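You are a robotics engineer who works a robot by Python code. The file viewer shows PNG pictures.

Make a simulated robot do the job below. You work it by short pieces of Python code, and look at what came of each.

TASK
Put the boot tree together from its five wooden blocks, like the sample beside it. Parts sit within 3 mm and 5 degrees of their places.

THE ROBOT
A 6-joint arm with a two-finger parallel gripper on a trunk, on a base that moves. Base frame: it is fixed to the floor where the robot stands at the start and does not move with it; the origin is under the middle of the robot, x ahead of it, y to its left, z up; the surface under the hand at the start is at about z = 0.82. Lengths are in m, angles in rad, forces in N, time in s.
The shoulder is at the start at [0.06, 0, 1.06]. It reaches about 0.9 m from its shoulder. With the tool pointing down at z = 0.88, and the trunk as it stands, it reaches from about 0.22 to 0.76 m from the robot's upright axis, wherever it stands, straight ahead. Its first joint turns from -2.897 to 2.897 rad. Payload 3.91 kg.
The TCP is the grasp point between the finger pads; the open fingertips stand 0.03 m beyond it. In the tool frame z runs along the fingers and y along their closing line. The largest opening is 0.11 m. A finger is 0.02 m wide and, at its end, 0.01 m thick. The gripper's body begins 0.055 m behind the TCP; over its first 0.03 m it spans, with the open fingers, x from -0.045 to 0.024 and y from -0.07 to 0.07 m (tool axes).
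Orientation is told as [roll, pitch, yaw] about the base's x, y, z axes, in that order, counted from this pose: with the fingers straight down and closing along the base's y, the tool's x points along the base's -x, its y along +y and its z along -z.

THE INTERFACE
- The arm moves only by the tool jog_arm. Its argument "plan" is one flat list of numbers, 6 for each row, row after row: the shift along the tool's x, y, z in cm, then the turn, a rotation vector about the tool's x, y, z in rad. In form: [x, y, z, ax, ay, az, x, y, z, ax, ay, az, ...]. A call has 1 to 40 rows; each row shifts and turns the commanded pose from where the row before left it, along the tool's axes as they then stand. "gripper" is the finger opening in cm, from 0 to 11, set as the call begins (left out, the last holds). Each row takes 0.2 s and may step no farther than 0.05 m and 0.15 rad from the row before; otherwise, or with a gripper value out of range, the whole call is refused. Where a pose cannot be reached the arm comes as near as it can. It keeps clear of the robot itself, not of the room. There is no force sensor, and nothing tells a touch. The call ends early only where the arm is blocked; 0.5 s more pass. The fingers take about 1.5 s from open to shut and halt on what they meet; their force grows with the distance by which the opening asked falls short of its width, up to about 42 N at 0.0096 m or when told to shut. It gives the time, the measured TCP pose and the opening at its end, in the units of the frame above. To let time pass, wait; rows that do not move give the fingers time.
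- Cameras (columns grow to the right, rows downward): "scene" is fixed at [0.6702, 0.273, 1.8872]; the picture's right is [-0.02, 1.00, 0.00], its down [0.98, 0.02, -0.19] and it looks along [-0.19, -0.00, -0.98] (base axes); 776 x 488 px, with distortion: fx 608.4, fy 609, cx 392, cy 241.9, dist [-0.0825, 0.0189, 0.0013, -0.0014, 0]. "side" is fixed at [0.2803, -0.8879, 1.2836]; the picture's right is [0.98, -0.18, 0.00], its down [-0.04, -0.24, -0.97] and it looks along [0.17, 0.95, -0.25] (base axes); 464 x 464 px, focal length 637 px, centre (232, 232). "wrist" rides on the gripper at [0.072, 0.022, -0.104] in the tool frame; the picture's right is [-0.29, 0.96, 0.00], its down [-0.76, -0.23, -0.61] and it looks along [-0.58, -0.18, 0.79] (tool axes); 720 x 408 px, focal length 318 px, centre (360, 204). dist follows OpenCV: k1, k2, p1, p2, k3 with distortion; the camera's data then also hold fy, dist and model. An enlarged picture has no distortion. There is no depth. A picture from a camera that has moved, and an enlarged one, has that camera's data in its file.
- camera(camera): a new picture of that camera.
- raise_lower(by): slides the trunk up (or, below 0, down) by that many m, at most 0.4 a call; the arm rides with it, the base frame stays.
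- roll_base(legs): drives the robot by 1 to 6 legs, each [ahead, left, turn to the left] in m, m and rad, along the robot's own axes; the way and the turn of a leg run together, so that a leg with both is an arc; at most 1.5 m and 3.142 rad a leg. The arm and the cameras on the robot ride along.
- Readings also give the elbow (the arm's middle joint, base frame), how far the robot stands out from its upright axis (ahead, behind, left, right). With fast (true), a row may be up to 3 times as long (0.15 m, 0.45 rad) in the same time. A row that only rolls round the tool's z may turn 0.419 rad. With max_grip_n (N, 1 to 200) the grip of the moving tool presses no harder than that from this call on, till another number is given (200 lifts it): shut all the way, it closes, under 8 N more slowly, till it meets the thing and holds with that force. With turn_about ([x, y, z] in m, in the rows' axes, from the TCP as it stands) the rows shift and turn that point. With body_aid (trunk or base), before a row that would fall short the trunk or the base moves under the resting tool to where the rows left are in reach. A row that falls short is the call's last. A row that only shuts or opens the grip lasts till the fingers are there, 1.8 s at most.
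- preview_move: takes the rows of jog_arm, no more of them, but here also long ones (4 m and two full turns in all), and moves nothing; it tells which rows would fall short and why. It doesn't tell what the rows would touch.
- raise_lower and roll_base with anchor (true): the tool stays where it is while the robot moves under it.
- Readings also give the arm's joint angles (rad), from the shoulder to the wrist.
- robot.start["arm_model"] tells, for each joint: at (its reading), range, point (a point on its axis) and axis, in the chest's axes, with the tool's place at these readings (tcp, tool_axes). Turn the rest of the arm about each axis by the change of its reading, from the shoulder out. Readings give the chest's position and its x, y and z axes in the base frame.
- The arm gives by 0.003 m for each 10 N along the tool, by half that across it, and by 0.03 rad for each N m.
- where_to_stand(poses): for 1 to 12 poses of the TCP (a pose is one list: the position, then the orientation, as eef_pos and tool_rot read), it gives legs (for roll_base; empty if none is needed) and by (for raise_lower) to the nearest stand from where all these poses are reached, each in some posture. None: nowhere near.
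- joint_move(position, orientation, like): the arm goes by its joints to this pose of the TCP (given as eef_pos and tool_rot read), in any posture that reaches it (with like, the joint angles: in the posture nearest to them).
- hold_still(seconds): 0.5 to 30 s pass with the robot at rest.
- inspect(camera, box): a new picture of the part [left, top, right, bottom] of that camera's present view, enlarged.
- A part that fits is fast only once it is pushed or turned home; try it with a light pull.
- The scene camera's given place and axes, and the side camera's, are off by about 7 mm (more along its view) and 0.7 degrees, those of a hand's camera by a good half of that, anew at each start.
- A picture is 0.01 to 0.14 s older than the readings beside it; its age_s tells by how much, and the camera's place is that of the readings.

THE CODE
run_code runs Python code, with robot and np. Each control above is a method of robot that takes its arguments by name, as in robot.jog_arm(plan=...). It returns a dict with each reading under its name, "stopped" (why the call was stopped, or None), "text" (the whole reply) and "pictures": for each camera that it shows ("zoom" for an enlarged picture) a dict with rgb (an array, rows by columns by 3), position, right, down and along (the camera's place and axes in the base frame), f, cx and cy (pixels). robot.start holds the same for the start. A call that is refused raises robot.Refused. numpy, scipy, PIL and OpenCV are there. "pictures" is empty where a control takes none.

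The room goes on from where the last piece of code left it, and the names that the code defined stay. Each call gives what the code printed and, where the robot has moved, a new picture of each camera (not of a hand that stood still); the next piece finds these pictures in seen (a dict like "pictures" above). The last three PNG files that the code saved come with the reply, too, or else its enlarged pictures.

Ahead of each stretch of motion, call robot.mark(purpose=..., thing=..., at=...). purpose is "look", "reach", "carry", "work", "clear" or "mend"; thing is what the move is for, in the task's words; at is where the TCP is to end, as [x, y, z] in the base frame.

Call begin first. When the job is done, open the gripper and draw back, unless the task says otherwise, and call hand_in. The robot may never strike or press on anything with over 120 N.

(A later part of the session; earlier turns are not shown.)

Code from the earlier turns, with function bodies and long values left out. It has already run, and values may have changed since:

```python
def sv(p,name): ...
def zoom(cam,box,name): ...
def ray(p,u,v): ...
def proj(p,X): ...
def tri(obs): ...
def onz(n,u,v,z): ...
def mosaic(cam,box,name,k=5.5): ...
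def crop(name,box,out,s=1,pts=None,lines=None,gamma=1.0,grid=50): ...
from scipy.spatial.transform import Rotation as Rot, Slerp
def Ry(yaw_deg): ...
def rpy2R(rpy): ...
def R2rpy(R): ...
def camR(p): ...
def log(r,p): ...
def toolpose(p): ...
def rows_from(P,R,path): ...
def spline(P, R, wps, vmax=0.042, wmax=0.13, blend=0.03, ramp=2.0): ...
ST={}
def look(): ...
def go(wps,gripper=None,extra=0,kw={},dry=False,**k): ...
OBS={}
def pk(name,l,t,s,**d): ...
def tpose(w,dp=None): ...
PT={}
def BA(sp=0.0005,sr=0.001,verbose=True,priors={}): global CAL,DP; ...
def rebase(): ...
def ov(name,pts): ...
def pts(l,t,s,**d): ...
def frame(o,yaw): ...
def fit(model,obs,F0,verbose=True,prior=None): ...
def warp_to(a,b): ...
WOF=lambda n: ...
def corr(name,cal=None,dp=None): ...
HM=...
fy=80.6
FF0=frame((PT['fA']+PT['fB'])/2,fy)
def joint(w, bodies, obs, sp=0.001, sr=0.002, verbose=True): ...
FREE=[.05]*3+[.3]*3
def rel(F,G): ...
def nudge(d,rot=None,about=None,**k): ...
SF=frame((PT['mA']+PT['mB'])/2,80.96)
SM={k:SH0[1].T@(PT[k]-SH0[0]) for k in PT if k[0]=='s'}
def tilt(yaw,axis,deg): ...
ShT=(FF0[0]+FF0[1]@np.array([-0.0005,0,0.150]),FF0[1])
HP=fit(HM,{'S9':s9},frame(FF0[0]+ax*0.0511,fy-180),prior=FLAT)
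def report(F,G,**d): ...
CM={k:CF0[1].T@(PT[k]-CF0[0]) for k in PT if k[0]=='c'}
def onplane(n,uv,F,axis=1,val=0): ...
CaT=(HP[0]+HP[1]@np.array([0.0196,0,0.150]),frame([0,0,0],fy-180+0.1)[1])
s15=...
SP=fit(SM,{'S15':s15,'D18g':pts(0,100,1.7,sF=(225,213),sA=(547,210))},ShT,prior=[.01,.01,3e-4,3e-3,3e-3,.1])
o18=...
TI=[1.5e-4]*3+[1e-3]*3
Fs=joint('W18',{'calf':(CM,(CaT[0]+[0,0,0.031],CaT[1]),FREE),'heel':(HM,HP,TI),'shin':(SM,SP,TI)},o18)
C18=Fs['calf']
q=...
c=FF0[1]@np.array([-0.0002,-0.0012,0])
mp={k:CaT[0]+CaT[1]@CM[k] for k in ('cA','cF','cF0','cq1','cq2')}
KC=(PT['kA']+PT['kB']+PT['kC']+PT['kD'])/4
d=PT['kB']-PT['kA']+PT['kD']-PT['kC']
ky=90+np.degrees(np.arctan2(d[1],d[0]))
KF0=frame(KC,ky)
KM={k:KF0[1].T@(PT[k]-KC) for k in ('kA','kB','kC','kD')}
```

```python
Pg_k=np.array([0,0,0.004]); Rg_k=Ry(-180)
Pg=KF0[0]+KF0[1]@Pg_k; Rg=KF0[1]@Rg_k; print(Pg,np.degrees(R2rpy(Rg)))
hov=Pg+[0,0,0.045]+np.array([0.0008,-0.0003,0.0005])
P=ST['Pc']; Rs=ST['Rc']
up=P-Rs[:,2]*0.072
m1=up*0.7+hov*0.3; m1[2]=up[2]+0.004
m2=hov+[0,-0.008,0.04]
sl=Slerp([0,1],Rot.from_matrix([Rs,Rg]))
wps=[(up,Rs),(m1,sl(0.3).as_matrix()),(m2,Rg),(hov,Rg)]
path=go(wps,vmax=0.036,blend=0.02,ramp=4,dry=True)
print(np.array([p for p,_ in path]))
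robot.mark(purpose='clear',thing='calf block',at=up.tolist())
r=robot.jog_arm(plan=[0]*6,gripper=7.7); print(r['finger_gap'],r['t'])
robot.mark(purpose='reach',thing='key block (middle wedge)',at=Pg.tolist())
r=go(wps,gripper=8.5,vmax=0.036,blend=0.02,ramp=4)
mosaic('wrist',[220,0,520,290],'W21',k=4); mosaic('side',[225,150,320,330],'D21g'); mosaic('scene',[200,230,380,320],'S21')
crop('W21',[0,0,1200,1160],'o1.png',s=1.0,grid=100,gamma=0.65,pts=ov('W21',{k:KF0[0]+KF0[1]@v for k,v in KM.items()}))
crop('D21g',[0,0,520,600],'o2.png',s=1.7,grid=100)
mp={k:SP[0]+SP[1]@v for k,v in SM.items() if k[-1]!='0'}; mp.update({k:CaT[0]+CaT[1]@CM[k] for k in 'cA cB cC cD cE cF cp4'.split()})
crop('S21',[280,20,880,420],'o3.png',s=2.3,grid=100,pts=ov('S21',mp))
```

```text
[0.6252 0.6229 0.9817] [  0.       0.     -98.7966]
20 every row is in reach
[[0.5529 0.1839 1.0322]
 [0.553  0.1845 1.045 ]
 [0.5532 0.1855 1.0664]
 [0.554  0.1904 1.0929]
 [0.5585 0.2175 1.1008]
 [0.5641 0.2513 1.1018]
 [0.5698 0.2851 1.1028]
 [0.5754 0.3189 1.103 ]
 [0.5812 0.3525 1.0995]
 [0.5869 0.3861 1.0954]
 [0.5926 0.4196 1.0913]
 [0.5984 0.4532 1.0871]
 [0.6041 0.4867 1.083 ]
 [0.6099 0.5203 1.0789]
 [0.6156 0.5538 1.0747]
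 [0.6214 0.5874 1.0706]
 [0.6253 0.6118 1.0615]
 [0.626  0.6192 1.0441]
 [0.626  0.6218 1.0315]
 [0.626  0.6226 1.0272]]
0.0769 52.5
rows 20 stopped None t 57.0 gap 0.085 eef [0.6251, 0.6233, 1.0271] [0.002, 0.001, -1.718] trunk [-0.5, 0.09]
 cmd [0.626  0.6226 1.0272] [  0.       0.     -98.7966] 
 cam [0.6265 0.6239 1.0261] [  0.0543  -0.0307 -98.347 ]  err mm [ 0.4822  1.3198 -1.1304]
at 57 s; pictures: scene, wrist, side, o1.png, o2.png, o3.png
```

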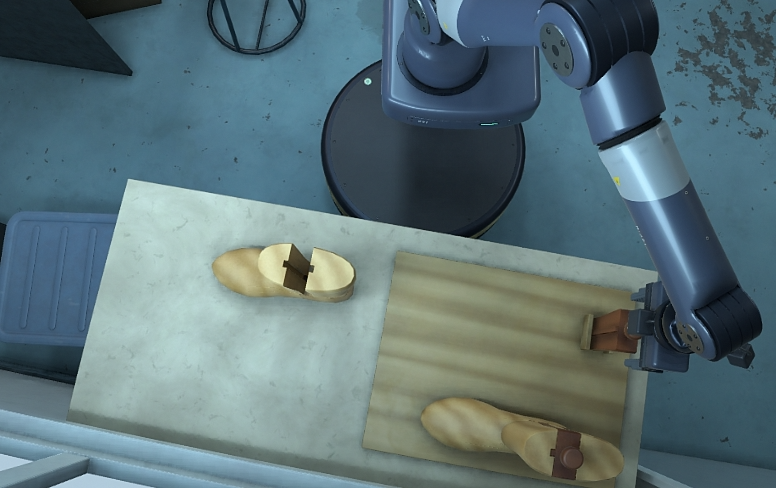

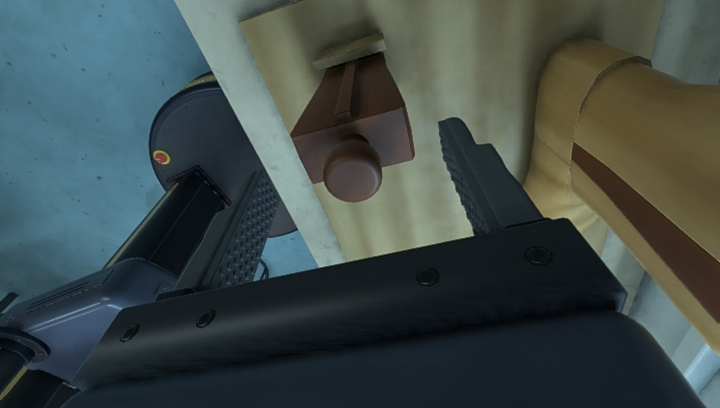

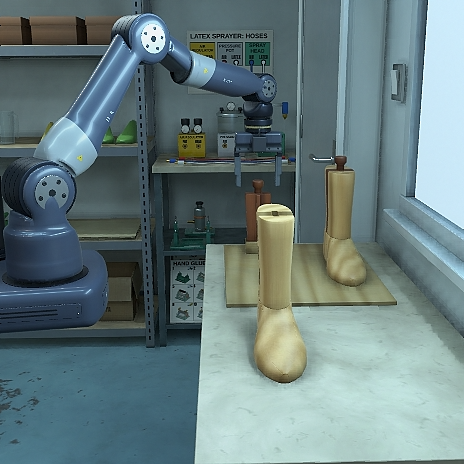

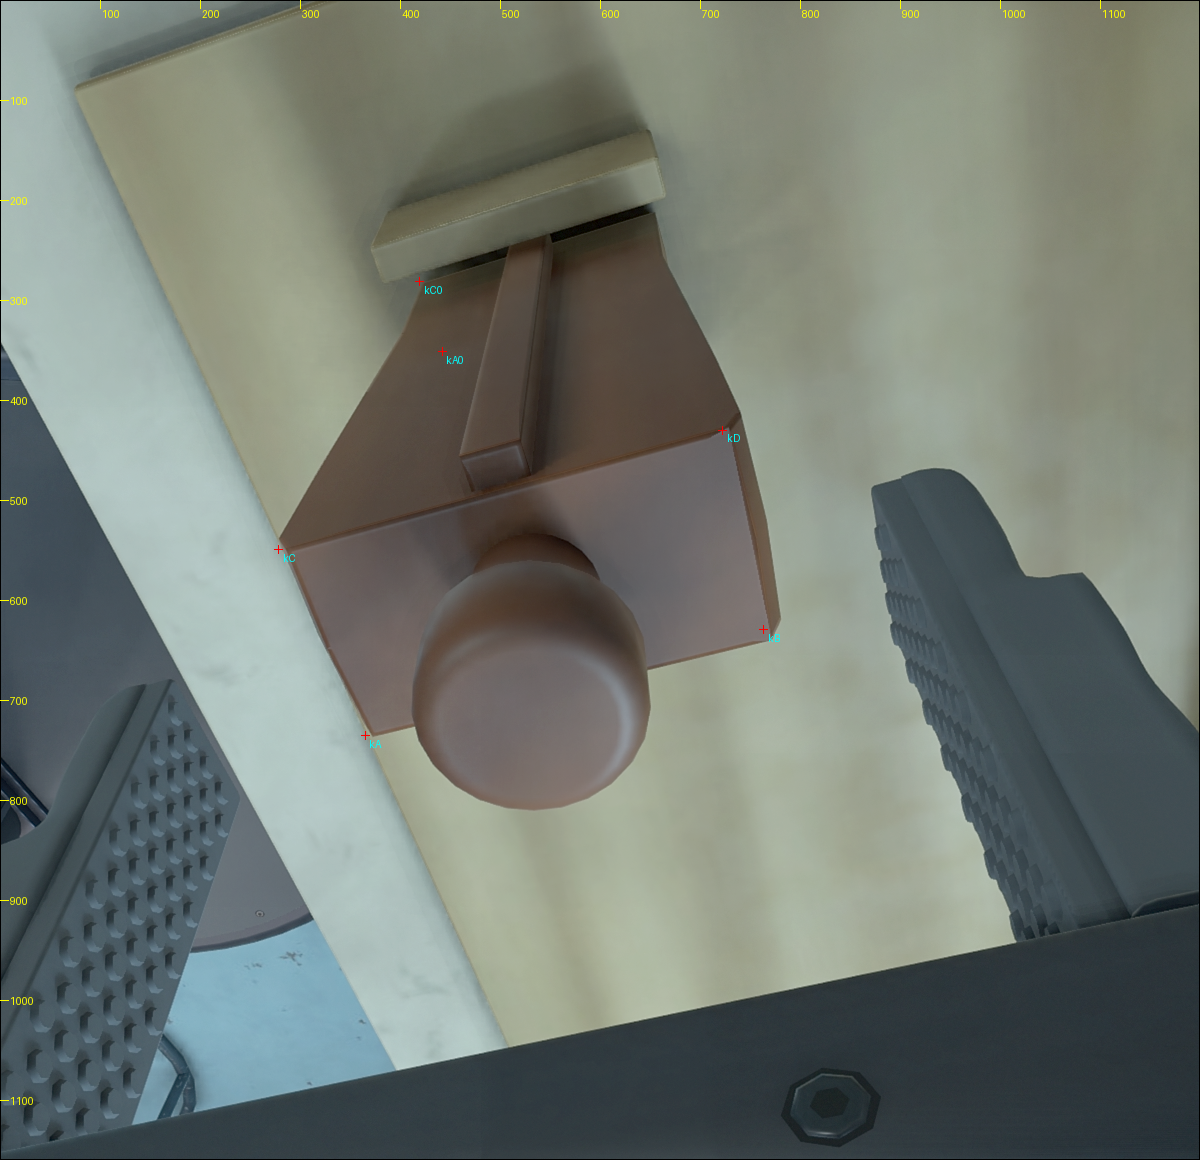

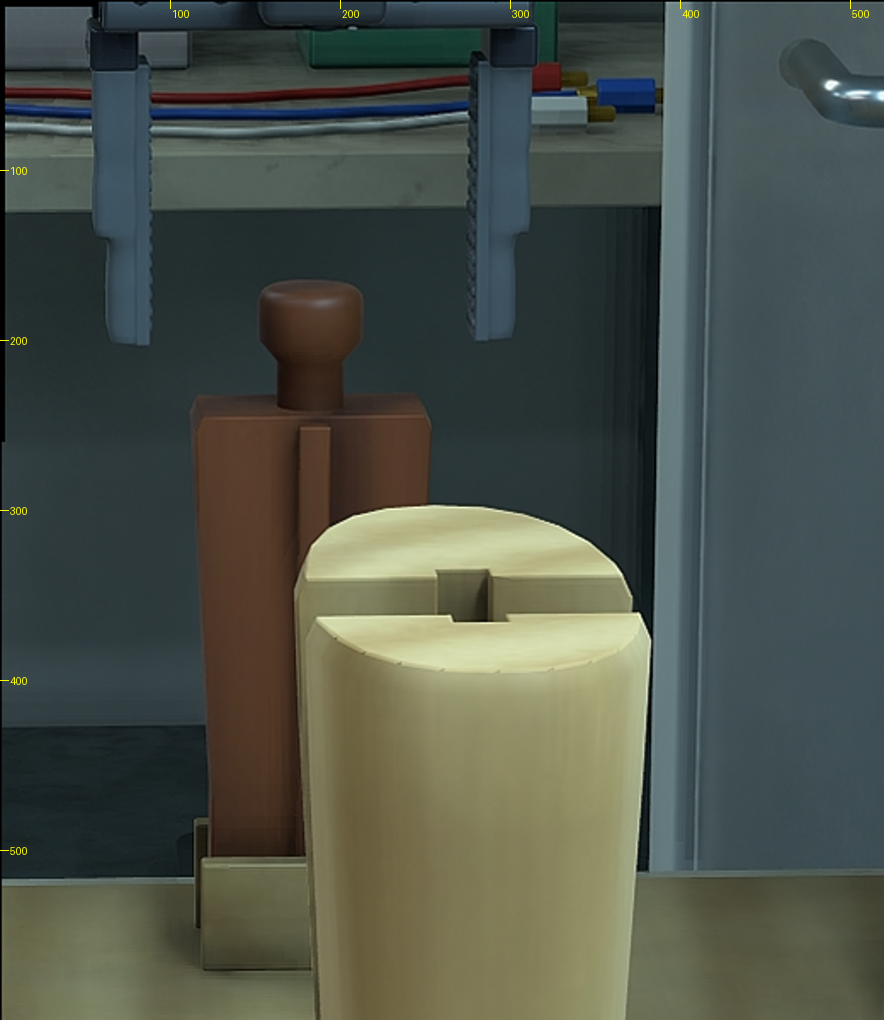

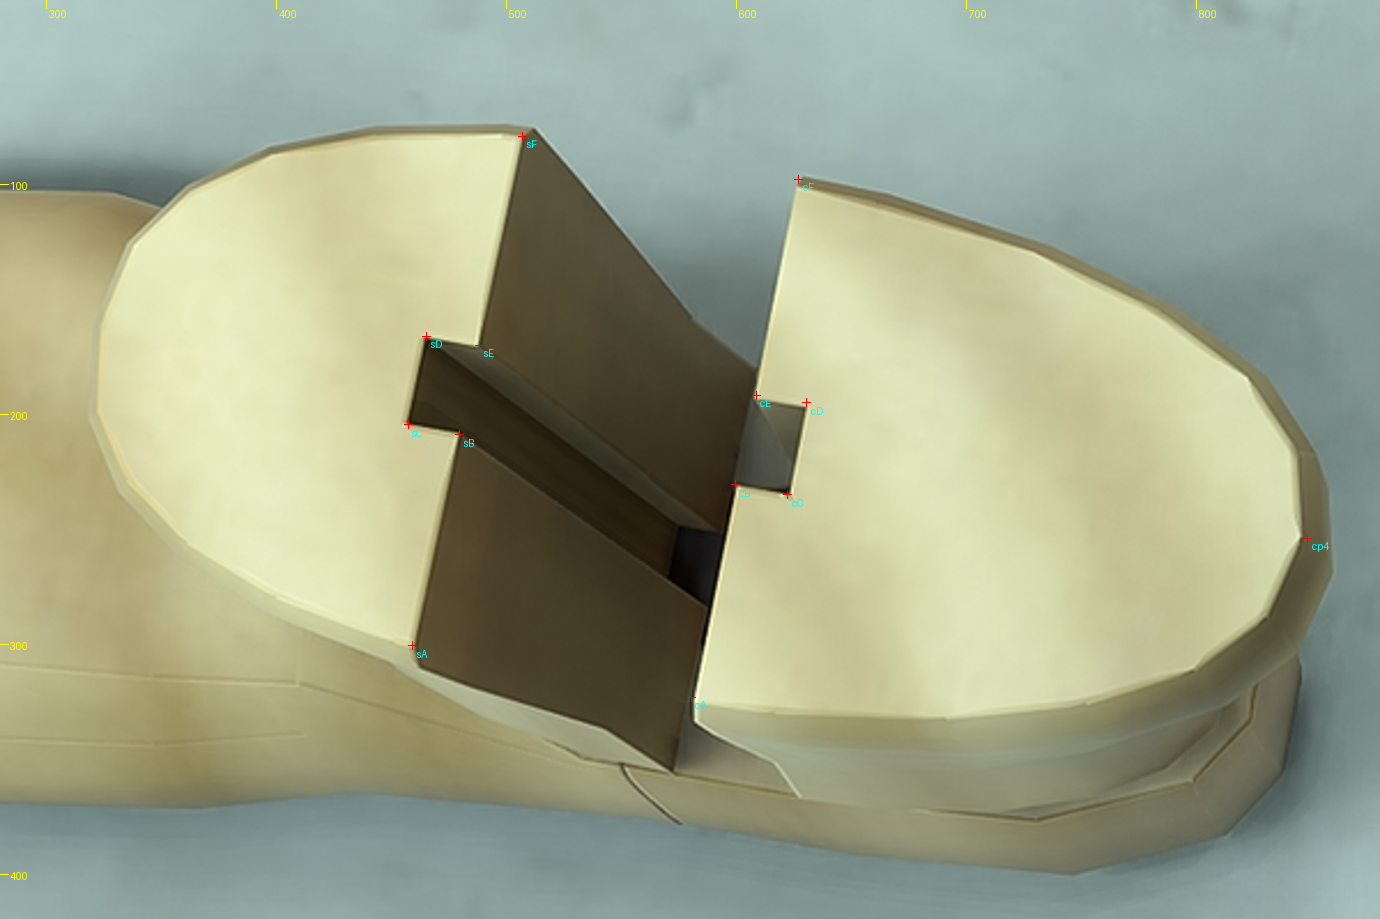

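```python
KM={'kA':[-15.2,29.3,0],'kB':[-15.2,-29.3,0],'kC':[15.2,29.3,0],'kD':[15.2,-29.3,0],'kA0':[-8.15,27,-149.8],'kB0':[-8.15,-27,-149.8],'kC0':[8.15,27,-149.8],'kD0':[8.15,-27,-149.8]}
KM={k:np.array(v)/1000 for k,v in KM.items()}
o21={'W21':pts(0,0,1,kA=(372,736),kB=(771,640),kC=(287,553),kD=(729,428),kD0=(654,212),kC0=(422,282)),
 'S0':{k:OBS[('S0',k)] for k in ('kA','kB','kC','kD')},'D0':{k:OBS[('D0',k)] for k in ('kA','kB','kC','kD')},'W1':{k:OBS[('W1',k)] for k in ('kA','kC','kA0','kC0')}}
KF=joint('W21',{'key':(KM,KF0,[.002,.002,.001,2e-3,2e-3,.02])},o21)['key']
s21=pts(280,20,2.3,cF=(797,185),cE=(756,398),cD=(806,407),cC=(790,493),cB=(736,485),cA=(695,703))
CM.update({k:np.array(v)/1000 for k,v in dict(cA=[0,29.4,0],cF=[0,-29.4,0],cB=[0,5.1,0],cE=[0,-5.1,0],cC=[-6,5.1,0],cD=[-6,-5.1,0]).items()})
CP=fit(CM,{'S21':s21,'D21g':pts(0,0,1.7,cF=(305,579),cA=(622,576),cE=(436,578),cB=(491,577))},CaT,prior=[.01,.01,3e-4,1e-3,1e-3,.1]); print(rel(CP,FF0),rel(SP,FF0))
T,R=tpose('W21'); bias=T-ST['Pc']; print(bias)
Pg=KF[0]+KF[1]@Pg_k; kyaw=Rot.from_matrix(KF[1]).as_euler('xyz',degrees=True)[2]; Rg=Ry(kyaw-180-0.2)
robot.mark(purpose='reach',thing='key block (middle wedge)',at=Pg.tolist())
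r=go([(Pg-bias,Rg)],vmax=0.011,ramp=3)
r=robot.jog_arm(plan=[0]*6,gripper=0); print(r['finger_gap'],r['t'],r['eef_pos'],r['tool_rot'])
mosaic('wrist',[220,0,520,290],'W22',k=4); mosaic('side',[225,150,320,290],'D22g')
mp={k:KF[0]+KF[1]@v for k,v in KM.items()}
crop('W22',[0,0,1200,1160],'o1.png',s=1.0,grid=100,gamma=0.65,pts=ov('W22',mp))
crop('D22g',[0,0,520,600],'o2.png',s=1.7,grid=100,pts=ov('D22g',mp))
```

```text
W21 rms 1.07 {'kC': [0.1, -1.8], 'kD': [-1.1, 2.1]}
S0 rms 0.94 {}
D0 rms 0.68 {}
W1 rms 0.53 {}
tool [ 625.6  624.3 1025.3] [  0.08  -0.05 -98.33] dp [-0.9  0.4 -0.8 -0.4 -0.3  0.2] sd [0.2 0.2 0.4 1.3 1.3 1.8]
key [625.2 622.9 977.8] [-0.04  0.02 80.96] sd [0.1 0.1 0.2 1.  1.1 2.5]
['S21', 'D21g'] o [ 546.9  152.6 1039.4] rpy [ -0.01   0.   -98.82] rms 0.55 sd [0.1 0.1 0.1 1.  1.  5.9]
(array([ 31.27,  -0.03, 149.63]), array([  -0.01,    0.  , -179.42])) (array([ -0.41,   0.07, 149.94]), array([0.05, 0.03, 0.02]))
[-0.0004  0.0017 -0.0019]
rows 7 stopped None t 59.5 gap 0.085 eef [0.6242, 0.6201, 0.9851] [-0.002, -0.001, -1.728] trunk [-0.5, 0.09]
 cmd [0.6256 0.6211 0.9837] [  0.       0.     -99.2364] 
 cam [0.6242 0.6205 0.9836] [ -0.0078  -0.0441 -98.998 ]  err mm [-1.4067 -0.67   -0.1535]
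0.063 60.6 [0.6243, 0.6202, 0.9851] [-0.002, -0.003, -1.728]
at 61 s; pictures: scene, wrist, side, o1.png, o2.png
```

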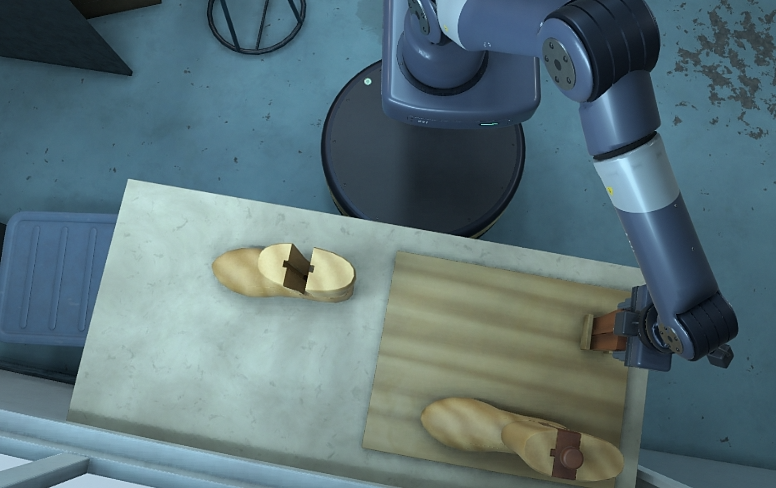

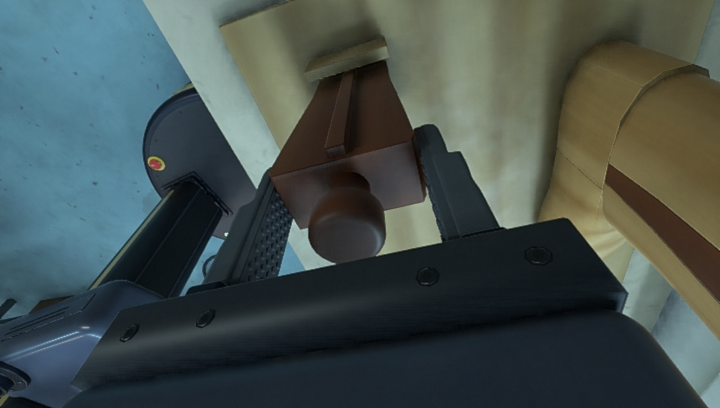

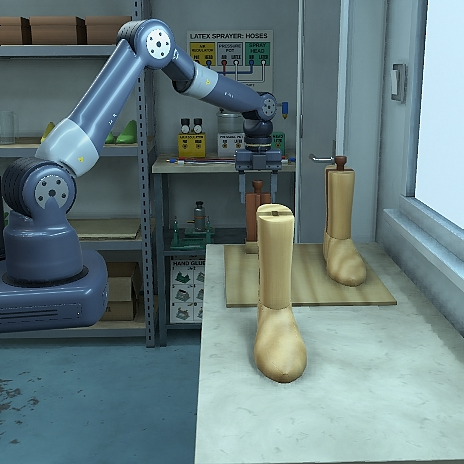

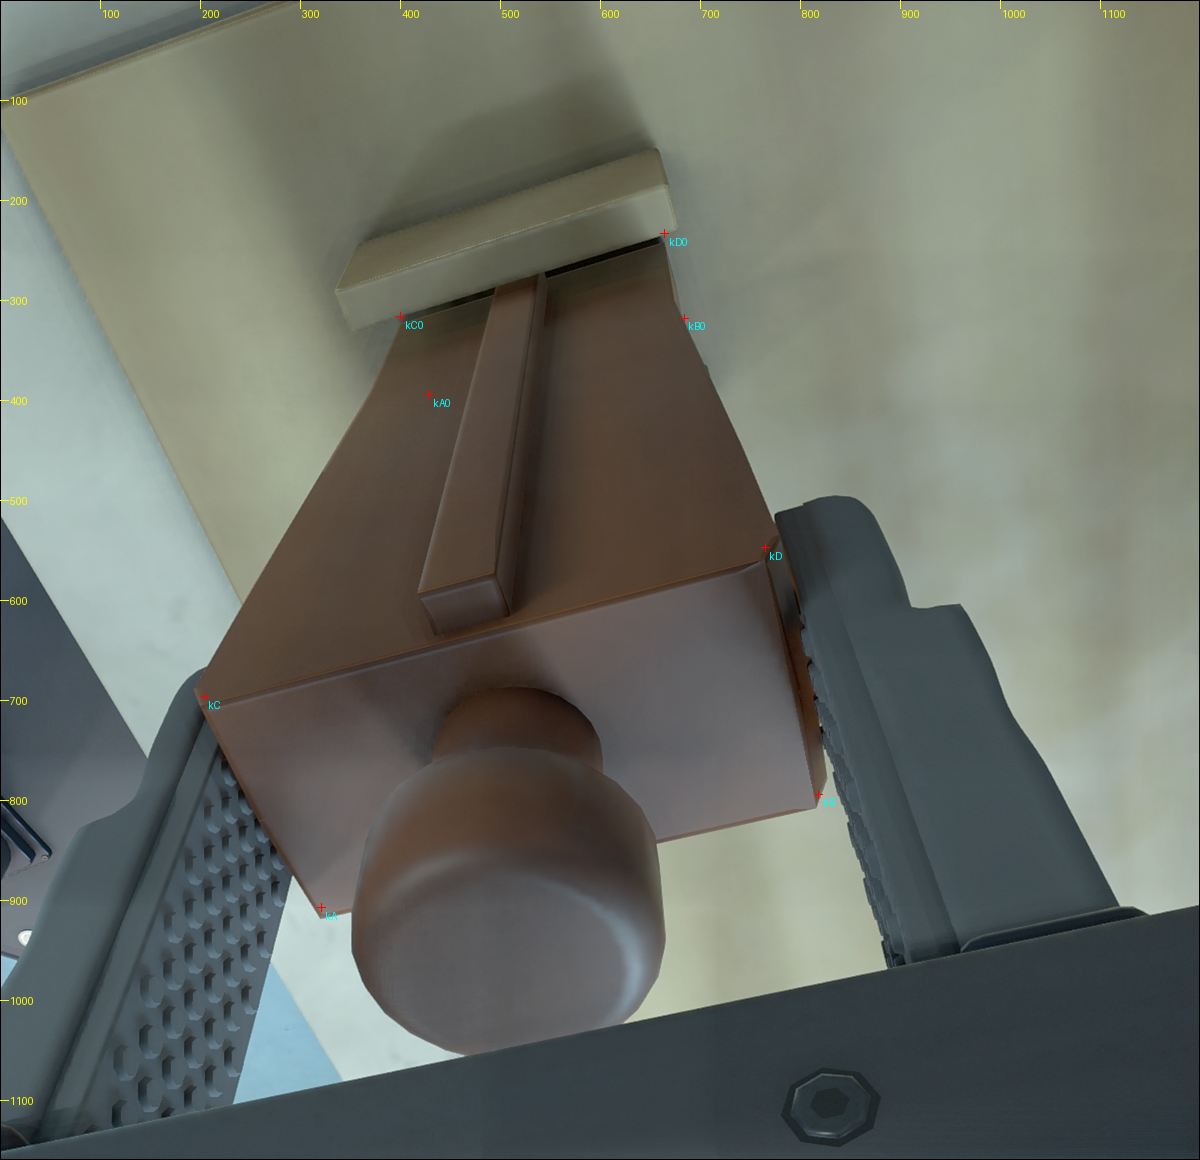

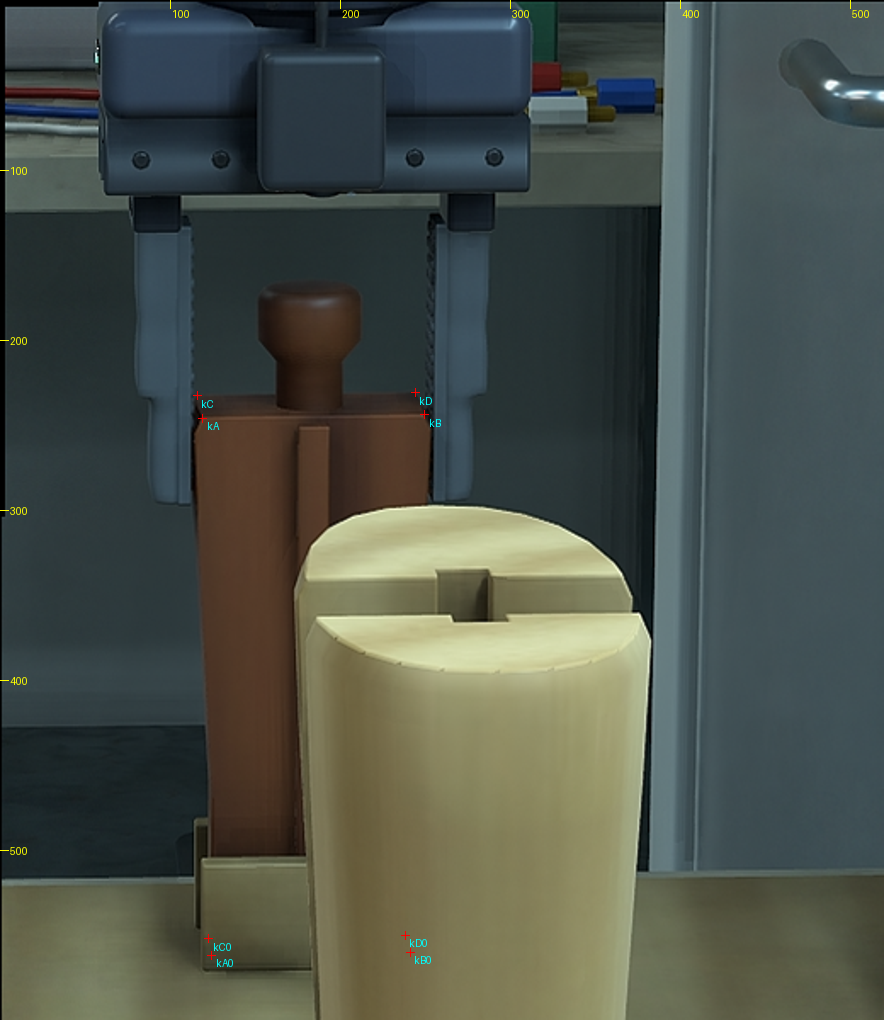

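```python
o22={'W22':pts(0,0,1,kA=(320,918),kB=(816,808),kC=(205,706),kD=(765,560),kD0=(664,242),kC0=(402,321))}
K22=joint('W22',{'key':(KM,KF,[5e-4,5e-4,2e-4,2e-3,2e-3,.005])},o22)['key']
T,R=tpose('W22'); Pk=K22[1].T@(T-K22[0]); Rk=K22[1].T@R; print(Pk*1000,np.degrees(R2rpy(Rk)))
KT=(FF0[0]+FF0[1]@np.array([0.0154,0.0,0.150]),frame([0,0,0],fy+0.25)[1])
Pt=KT[0]+KT[1]@Pk; Rt=KT[1]@Rk
hov=Pt+[0,0,0.161]-np.array([-0.0003,0.0005,-0.0005])
P=ST['Pc']; Rs=ST['Rc']
up=P+[0,0,0.065]
m1=hov*0.65+up*0.35; m1[2]=hov[2]+0.01
wps=[(up,Rs),(m1,Rt),(hov+[0,0.004,0.02],Rt),(hov,Rt)]
path=go(wps,vmax=0.032,blend=0.02,ramp=5,dry=True); print(np.array([p for p,_ in path]))
```

```text
W22 rms 1.2 {'kB': [1.2, -1.9], 'kD': [-0.0, 2.0]}
tool [625.1 621.  983.3] [ -0.21  -0.23 -98.9 ] dp [ 0.4  0.8 -0.5  0.1  0.2  0.7] sd [0.5 0.5 0.3 1.5 1.5 1.9]
key [625.1 622.7 977.8] [-0.05  0.02 80.7 ] sd [0.5 0.5 0.2 1.5 1.5 2.7]
[-1.6671 -0.2985  5.465 ] [  -0.2531   -0.2048 -179.5942]
25 every row is in reach
[[0.6256 0.6211 0.9868]
 [0.6256 0.6211 0.996 ]
 [0.6256 0.6211 1.0114]
 [0.6256 0.6209 1.0328]
 [0.6237 0.6098 1.0538]
 [0.6194 0.5837 1.0686]
 [0.6149 0.5568 1.0829]
 [0.6104 0.5299 1.0972]
 [0.6059 0.503  1.1115]
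 [0.6015 0.476  1.1258]
 [0.597  0.4491 1.1401]
 [0.5925 0.4222 1.1545]
 [0.588  0.3953 1.1688]
 [0.5835 0.3684 1.1831]
 [0.5791 0.3414 1.1974]
 [0.5745 0.3144 1.2112]
 [0.5697 0.2854 1.2179]
 [0.5645 0.2551 1.2198]
 [0.5593 0.2248 1.2216]
 [0.5541 0.1944 1.2234]
 [0.5495 0.1672 1.2251]
 [0.5463 0.1477 1.224 ]
 [0.5447 0.1375 1.2184]
 [0.5446 0.1353 1.2098]
 [0.5446 0.1347 1.2068]]
at 61 s; pictures: scene, wrist, side
```

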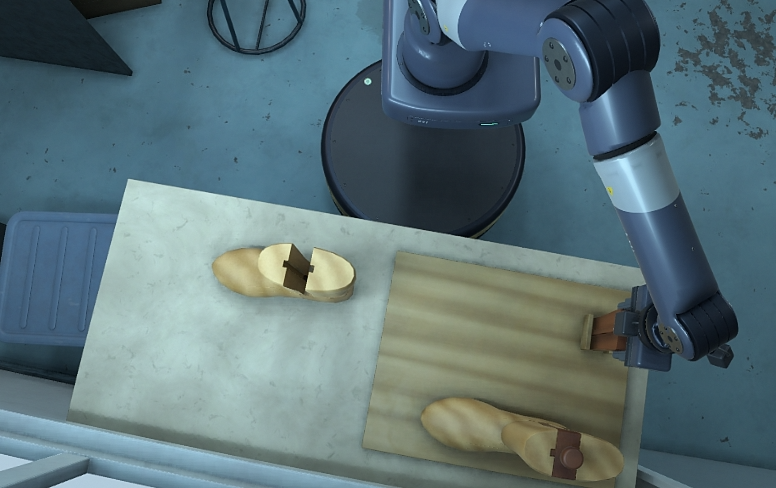

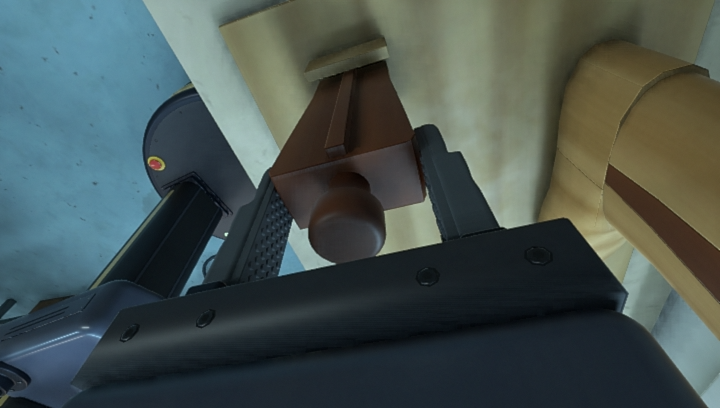

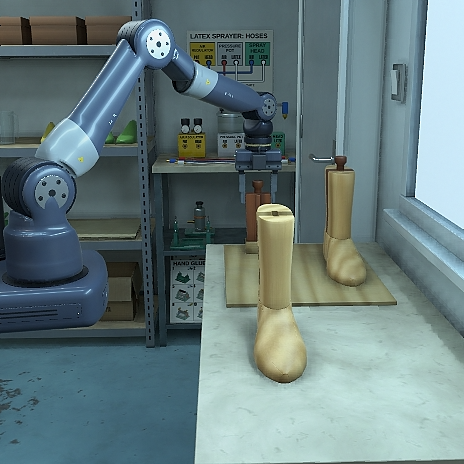

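```python
robot.mark(purpose='carry',thing='key block (middle wedge)',at=Pt.tolist())
r=go(wps,vmax=0.032,blend=0.02,ramp=5)
mosaic('wrist',[220,0,520,290],'W23',k=4); mosaic('side',[235,90,320,235],'D23g'); mosaic('scene',[200,220,380,320],'S23')
crop('W23',[0,0,1200,1160],'o1.png',s=1.1,grid=100,gamma=0.7)
crop('D23g',[0,0,460,800],'o2.png',s=1.7,grid=100)
crop('S23',[180,20,880,470],'o3.png',s=2,grid=100)
```

```text
rows 25 stopped None t 66.5 gap 0.063 eef [0.5439, 0.1345, 1.2063] [-0.004, -0.003, -1.728] trunk [-0.5, 0.09]
 cmd [0.5446 0.1347 1.2068] [ -0.2531  -0.2048 -98.7442] 
 cam [0.5462 0.1338 1.2051] [ -0.1496  -0.1932 -98.897 ]  err mm [ 1.5742 -0.9206 -1.6613]
at 67 s; pictures: scene, wrist, side, o1.png, o2.png, o3.png
```

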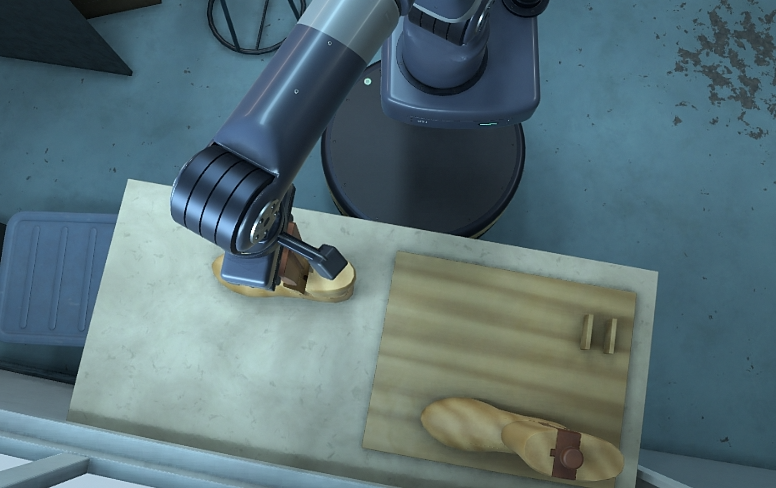

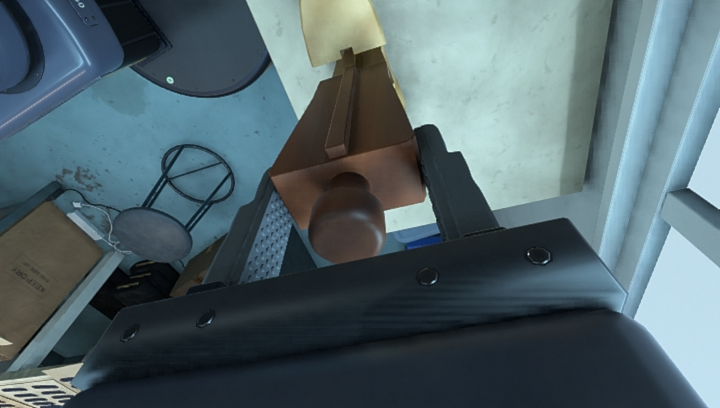

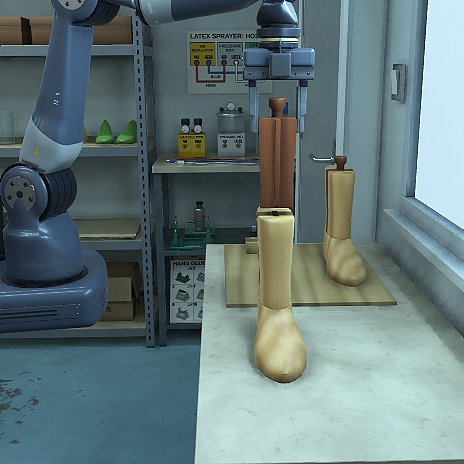

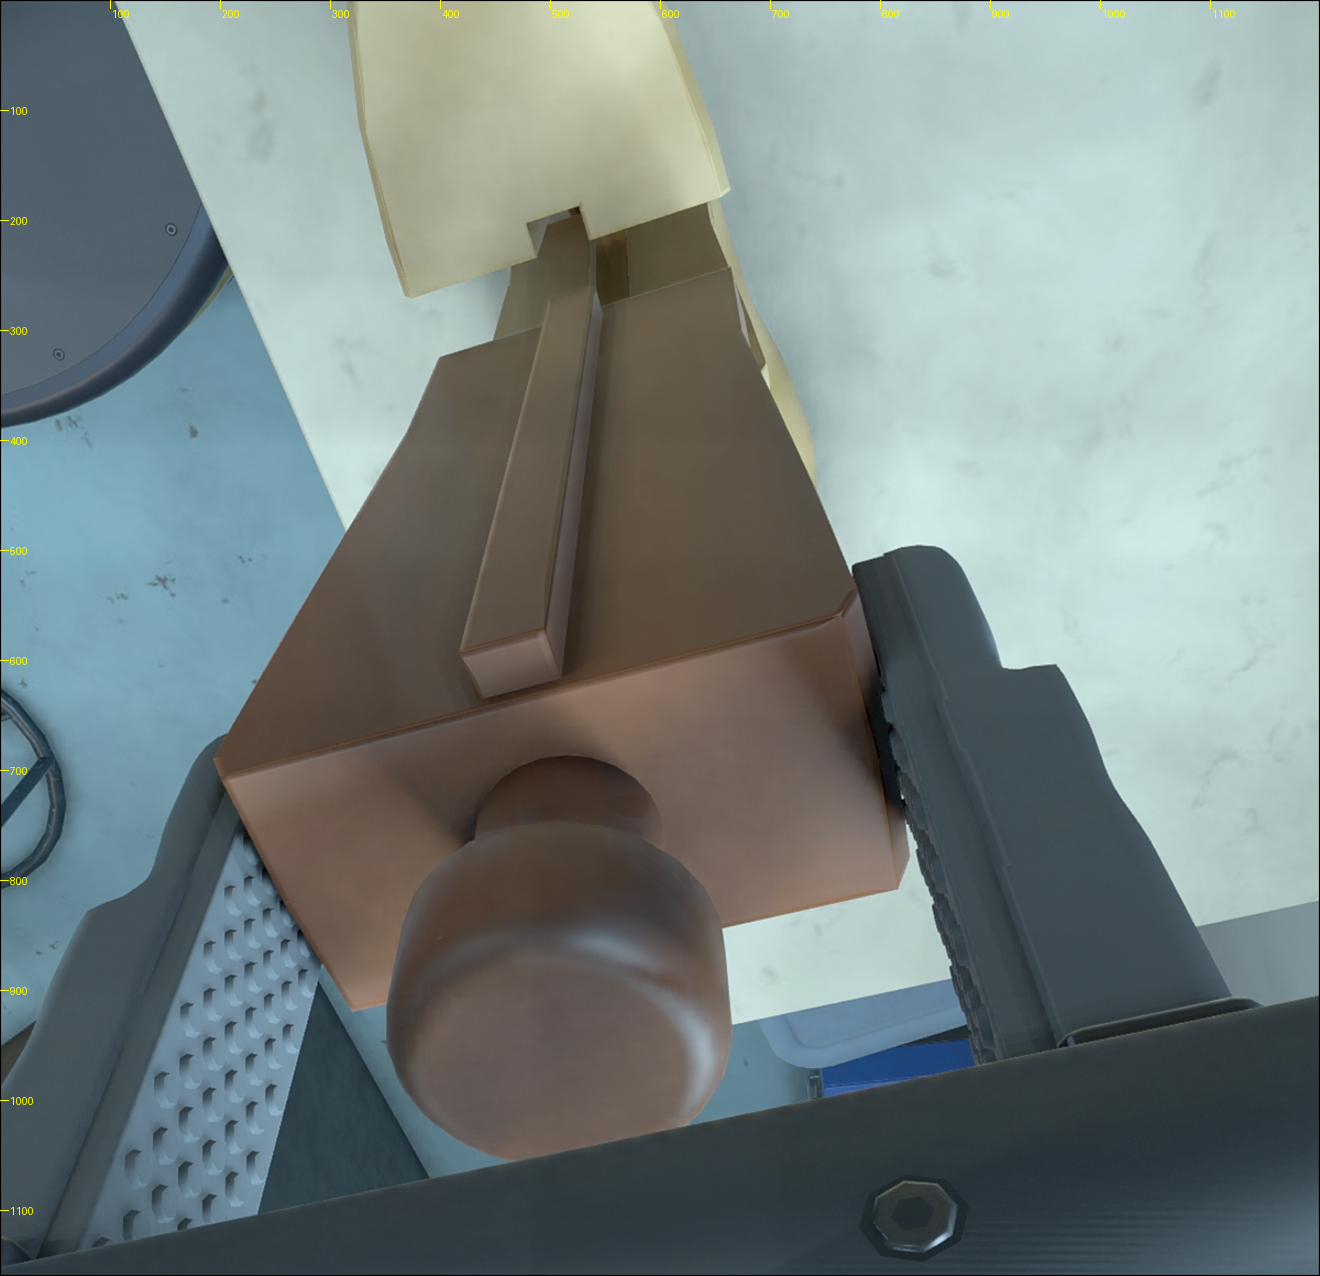

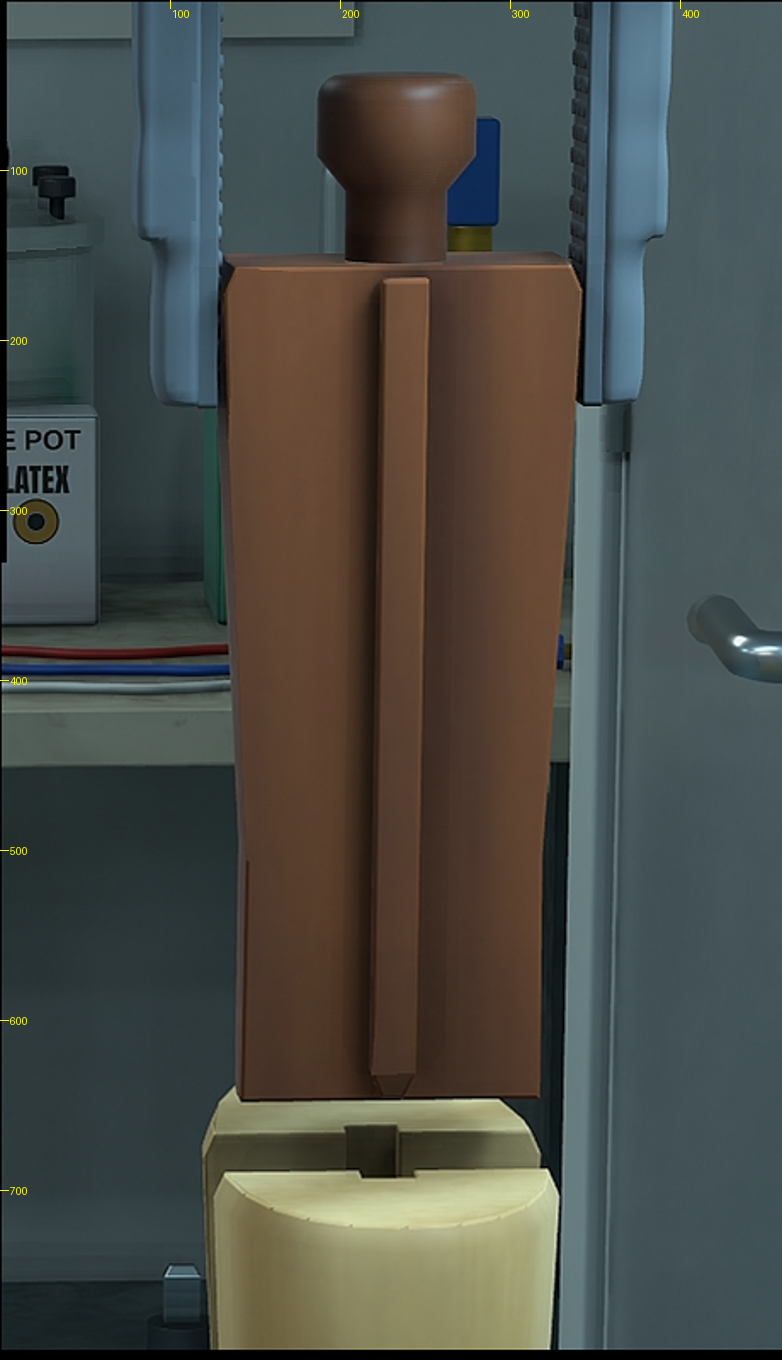

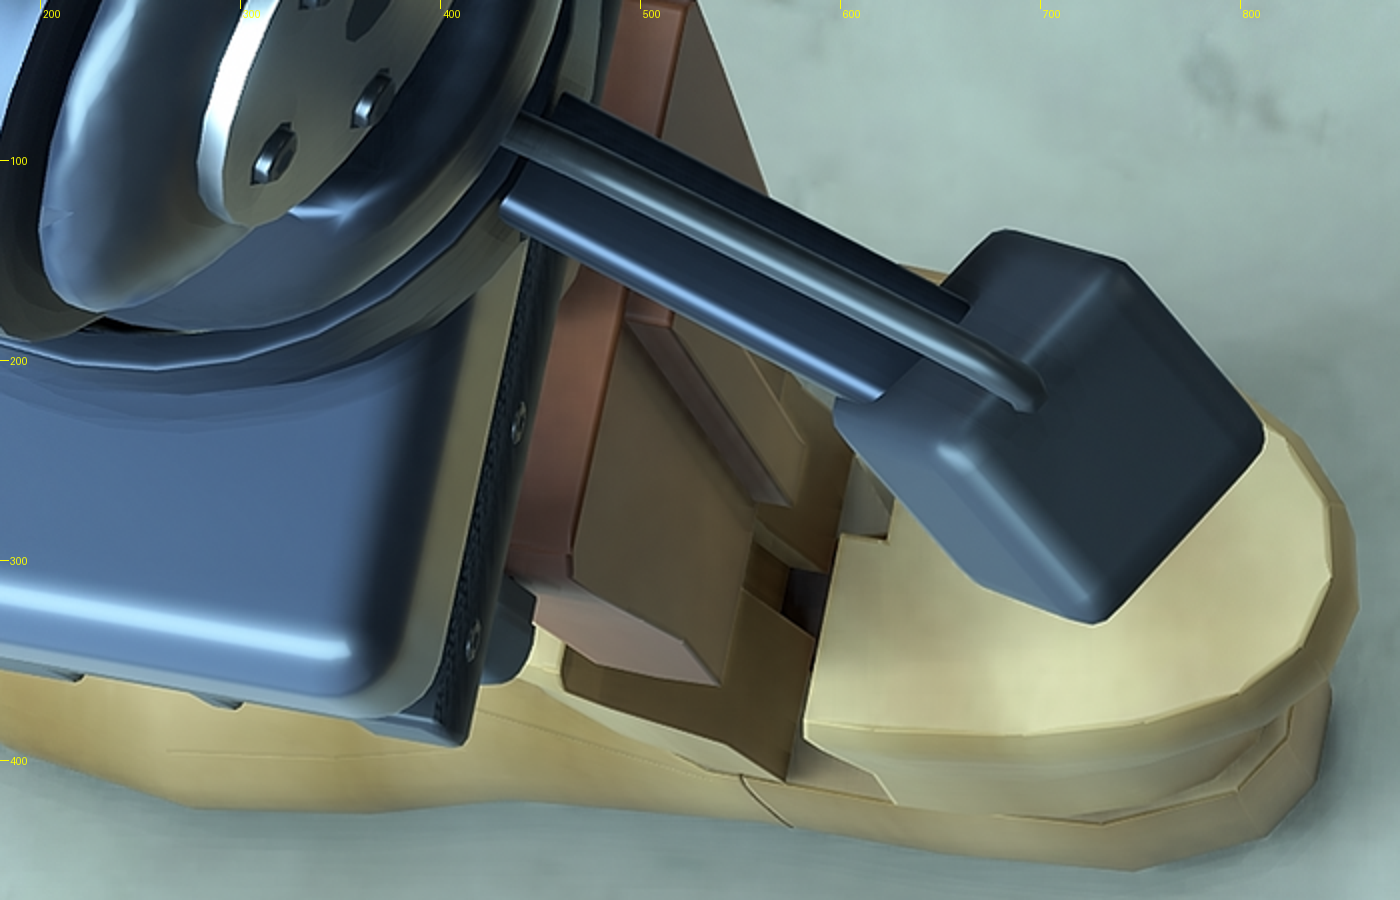

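```python
o23={'W23':pts(0,0,1.1,kA=(352,1010),kB=(898,889),kC=(225,777),kD=(841,615),kD0=(730,267),kC0=(440,357),cF=(410,297),cE=(536,257),cD=(526,223),cC=(581,203),cB=(590,240),cA=(722,197)),
'D23g':pts(0,0,1.7,kA=(236,266),kB=(571,264),kD=(560,252),kA0=(242,1100),kB0=(540,1098),sF=(225,1171),sA=(547,1168),cF=(214,1133),cA=(531,1131)),
'S23':pts(180,20,2,kD=(570,556),kD0=(721,685),cA=(806,723),cB=(840,535))}
Fs=joint('W23',{'key':(KM,(KT[0]+[0,0,0.161],KT[1]),FREE),'calf':(CM,CP,TI),'shin':(SM,SP,TI)},o23)
K23=Fs['key']; report(K23,FF0,bottom=[0,0,-0.150],mid=[0,0,-0.075])
```

```text
W23 rms 0.95 {'kB': [1.1, -2.1], 'kD': [0.7, 2.1]}
D23g rms 1.12 {'kD': [-3.9, -0.8]}
S23 rms 0.92 {'cA': [-1.0, -1.9]}
tool [ 545.7  134.2 1206.3] [ -0.21  -0.21 -98.91] dp [-0.5  0.4  1.2 -0.2  1.2 -0.3] sd [0.2 0.2 0.2 1.3 1.1 1.8]
key [ 545.8  136.  1201. ] [ 0.12  0.16 80.67] sd [0.1 0.2 0.1 1.4 1.2 2.6]
calf [ 547.1  152.6 1039.5] [ -0.01  -0.   -98.83] sd [0.1 0.1 0.1 1.  1.  1. ]
shin [ 541.6  121.3 1039.8] [ 0.05  0.03 80.62] sd [0.1 0.1 0.1 1.  1.  1. ]
rel (array([ 14.76,  -1.57, 311.17]), array([0.12, 0.16, 0.07]))
bottom [ 14.35  -1.26 161.17]
mid [ 14.55  -1.41 236.17]
at 67 s; pictures: none, as the robot has not moved
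```

```python
c=FF0[1]@np.array([0.00085,0.0014,0])
robot.mark(purpose='carry',thing='key block (middle wedge)',at=(ST['Pc']+c+[0,0,-0.1612]).tolist())
r=go([nudge(c+[0,0,-0.006]),nudge(c+[0,0,-0.060])],vmax=0.008,blend=0.002,ramp=4)
def snapK(n,dz,c):
    mosaic('wrist',[220,0,520,290],f'W{n}',k=4); mosaic('side',[235,130,320,330],f'D{n}g')
    mp={k:K23[0]+c+[0,0,dz]+K23[1]@KM[k] for k in ('kA','kB','kC','kD')}; mp.update({k:SP[0]+SP[1]@SM[k] for k in ('sF','sA')}); mp.update({k:CP[0]+CP[1]@CM[k] for k in ('cF','cA')}); mp['fS']=PT['fS']
    crop(f'W{n}',[0,0,1200,1160],'o1.png',s=1.1,grid=100,gamma=0.7,pts=ov(f'W{n}',mp))
    crop(f'D{n}g',[0,0,460,1080],'o2.png',s=1.4,grid=100,pts=ov(f'D{n}g',mp))
snapK(24,-0.06,c)
```

```text
rows 12 stopped None t 69.2 gap 0.063 eef [0.5434, 0.1356, 1.1475] [-0.004, -0.003, -1.728] trunk [-0.5, 0.09]
 cmd [0.5434 0.1358 1.1468] [ -0.2531  -0.2048 -98.7442] 
 cam [0.5443 0.1351 1.1469] [ -0.1253  -0.3106 -98.8915]  err mm [ 0.934  -0.7076  0.1789]
at 69 s; pictures: scene, wrist, side, o1.png, o2.png
```

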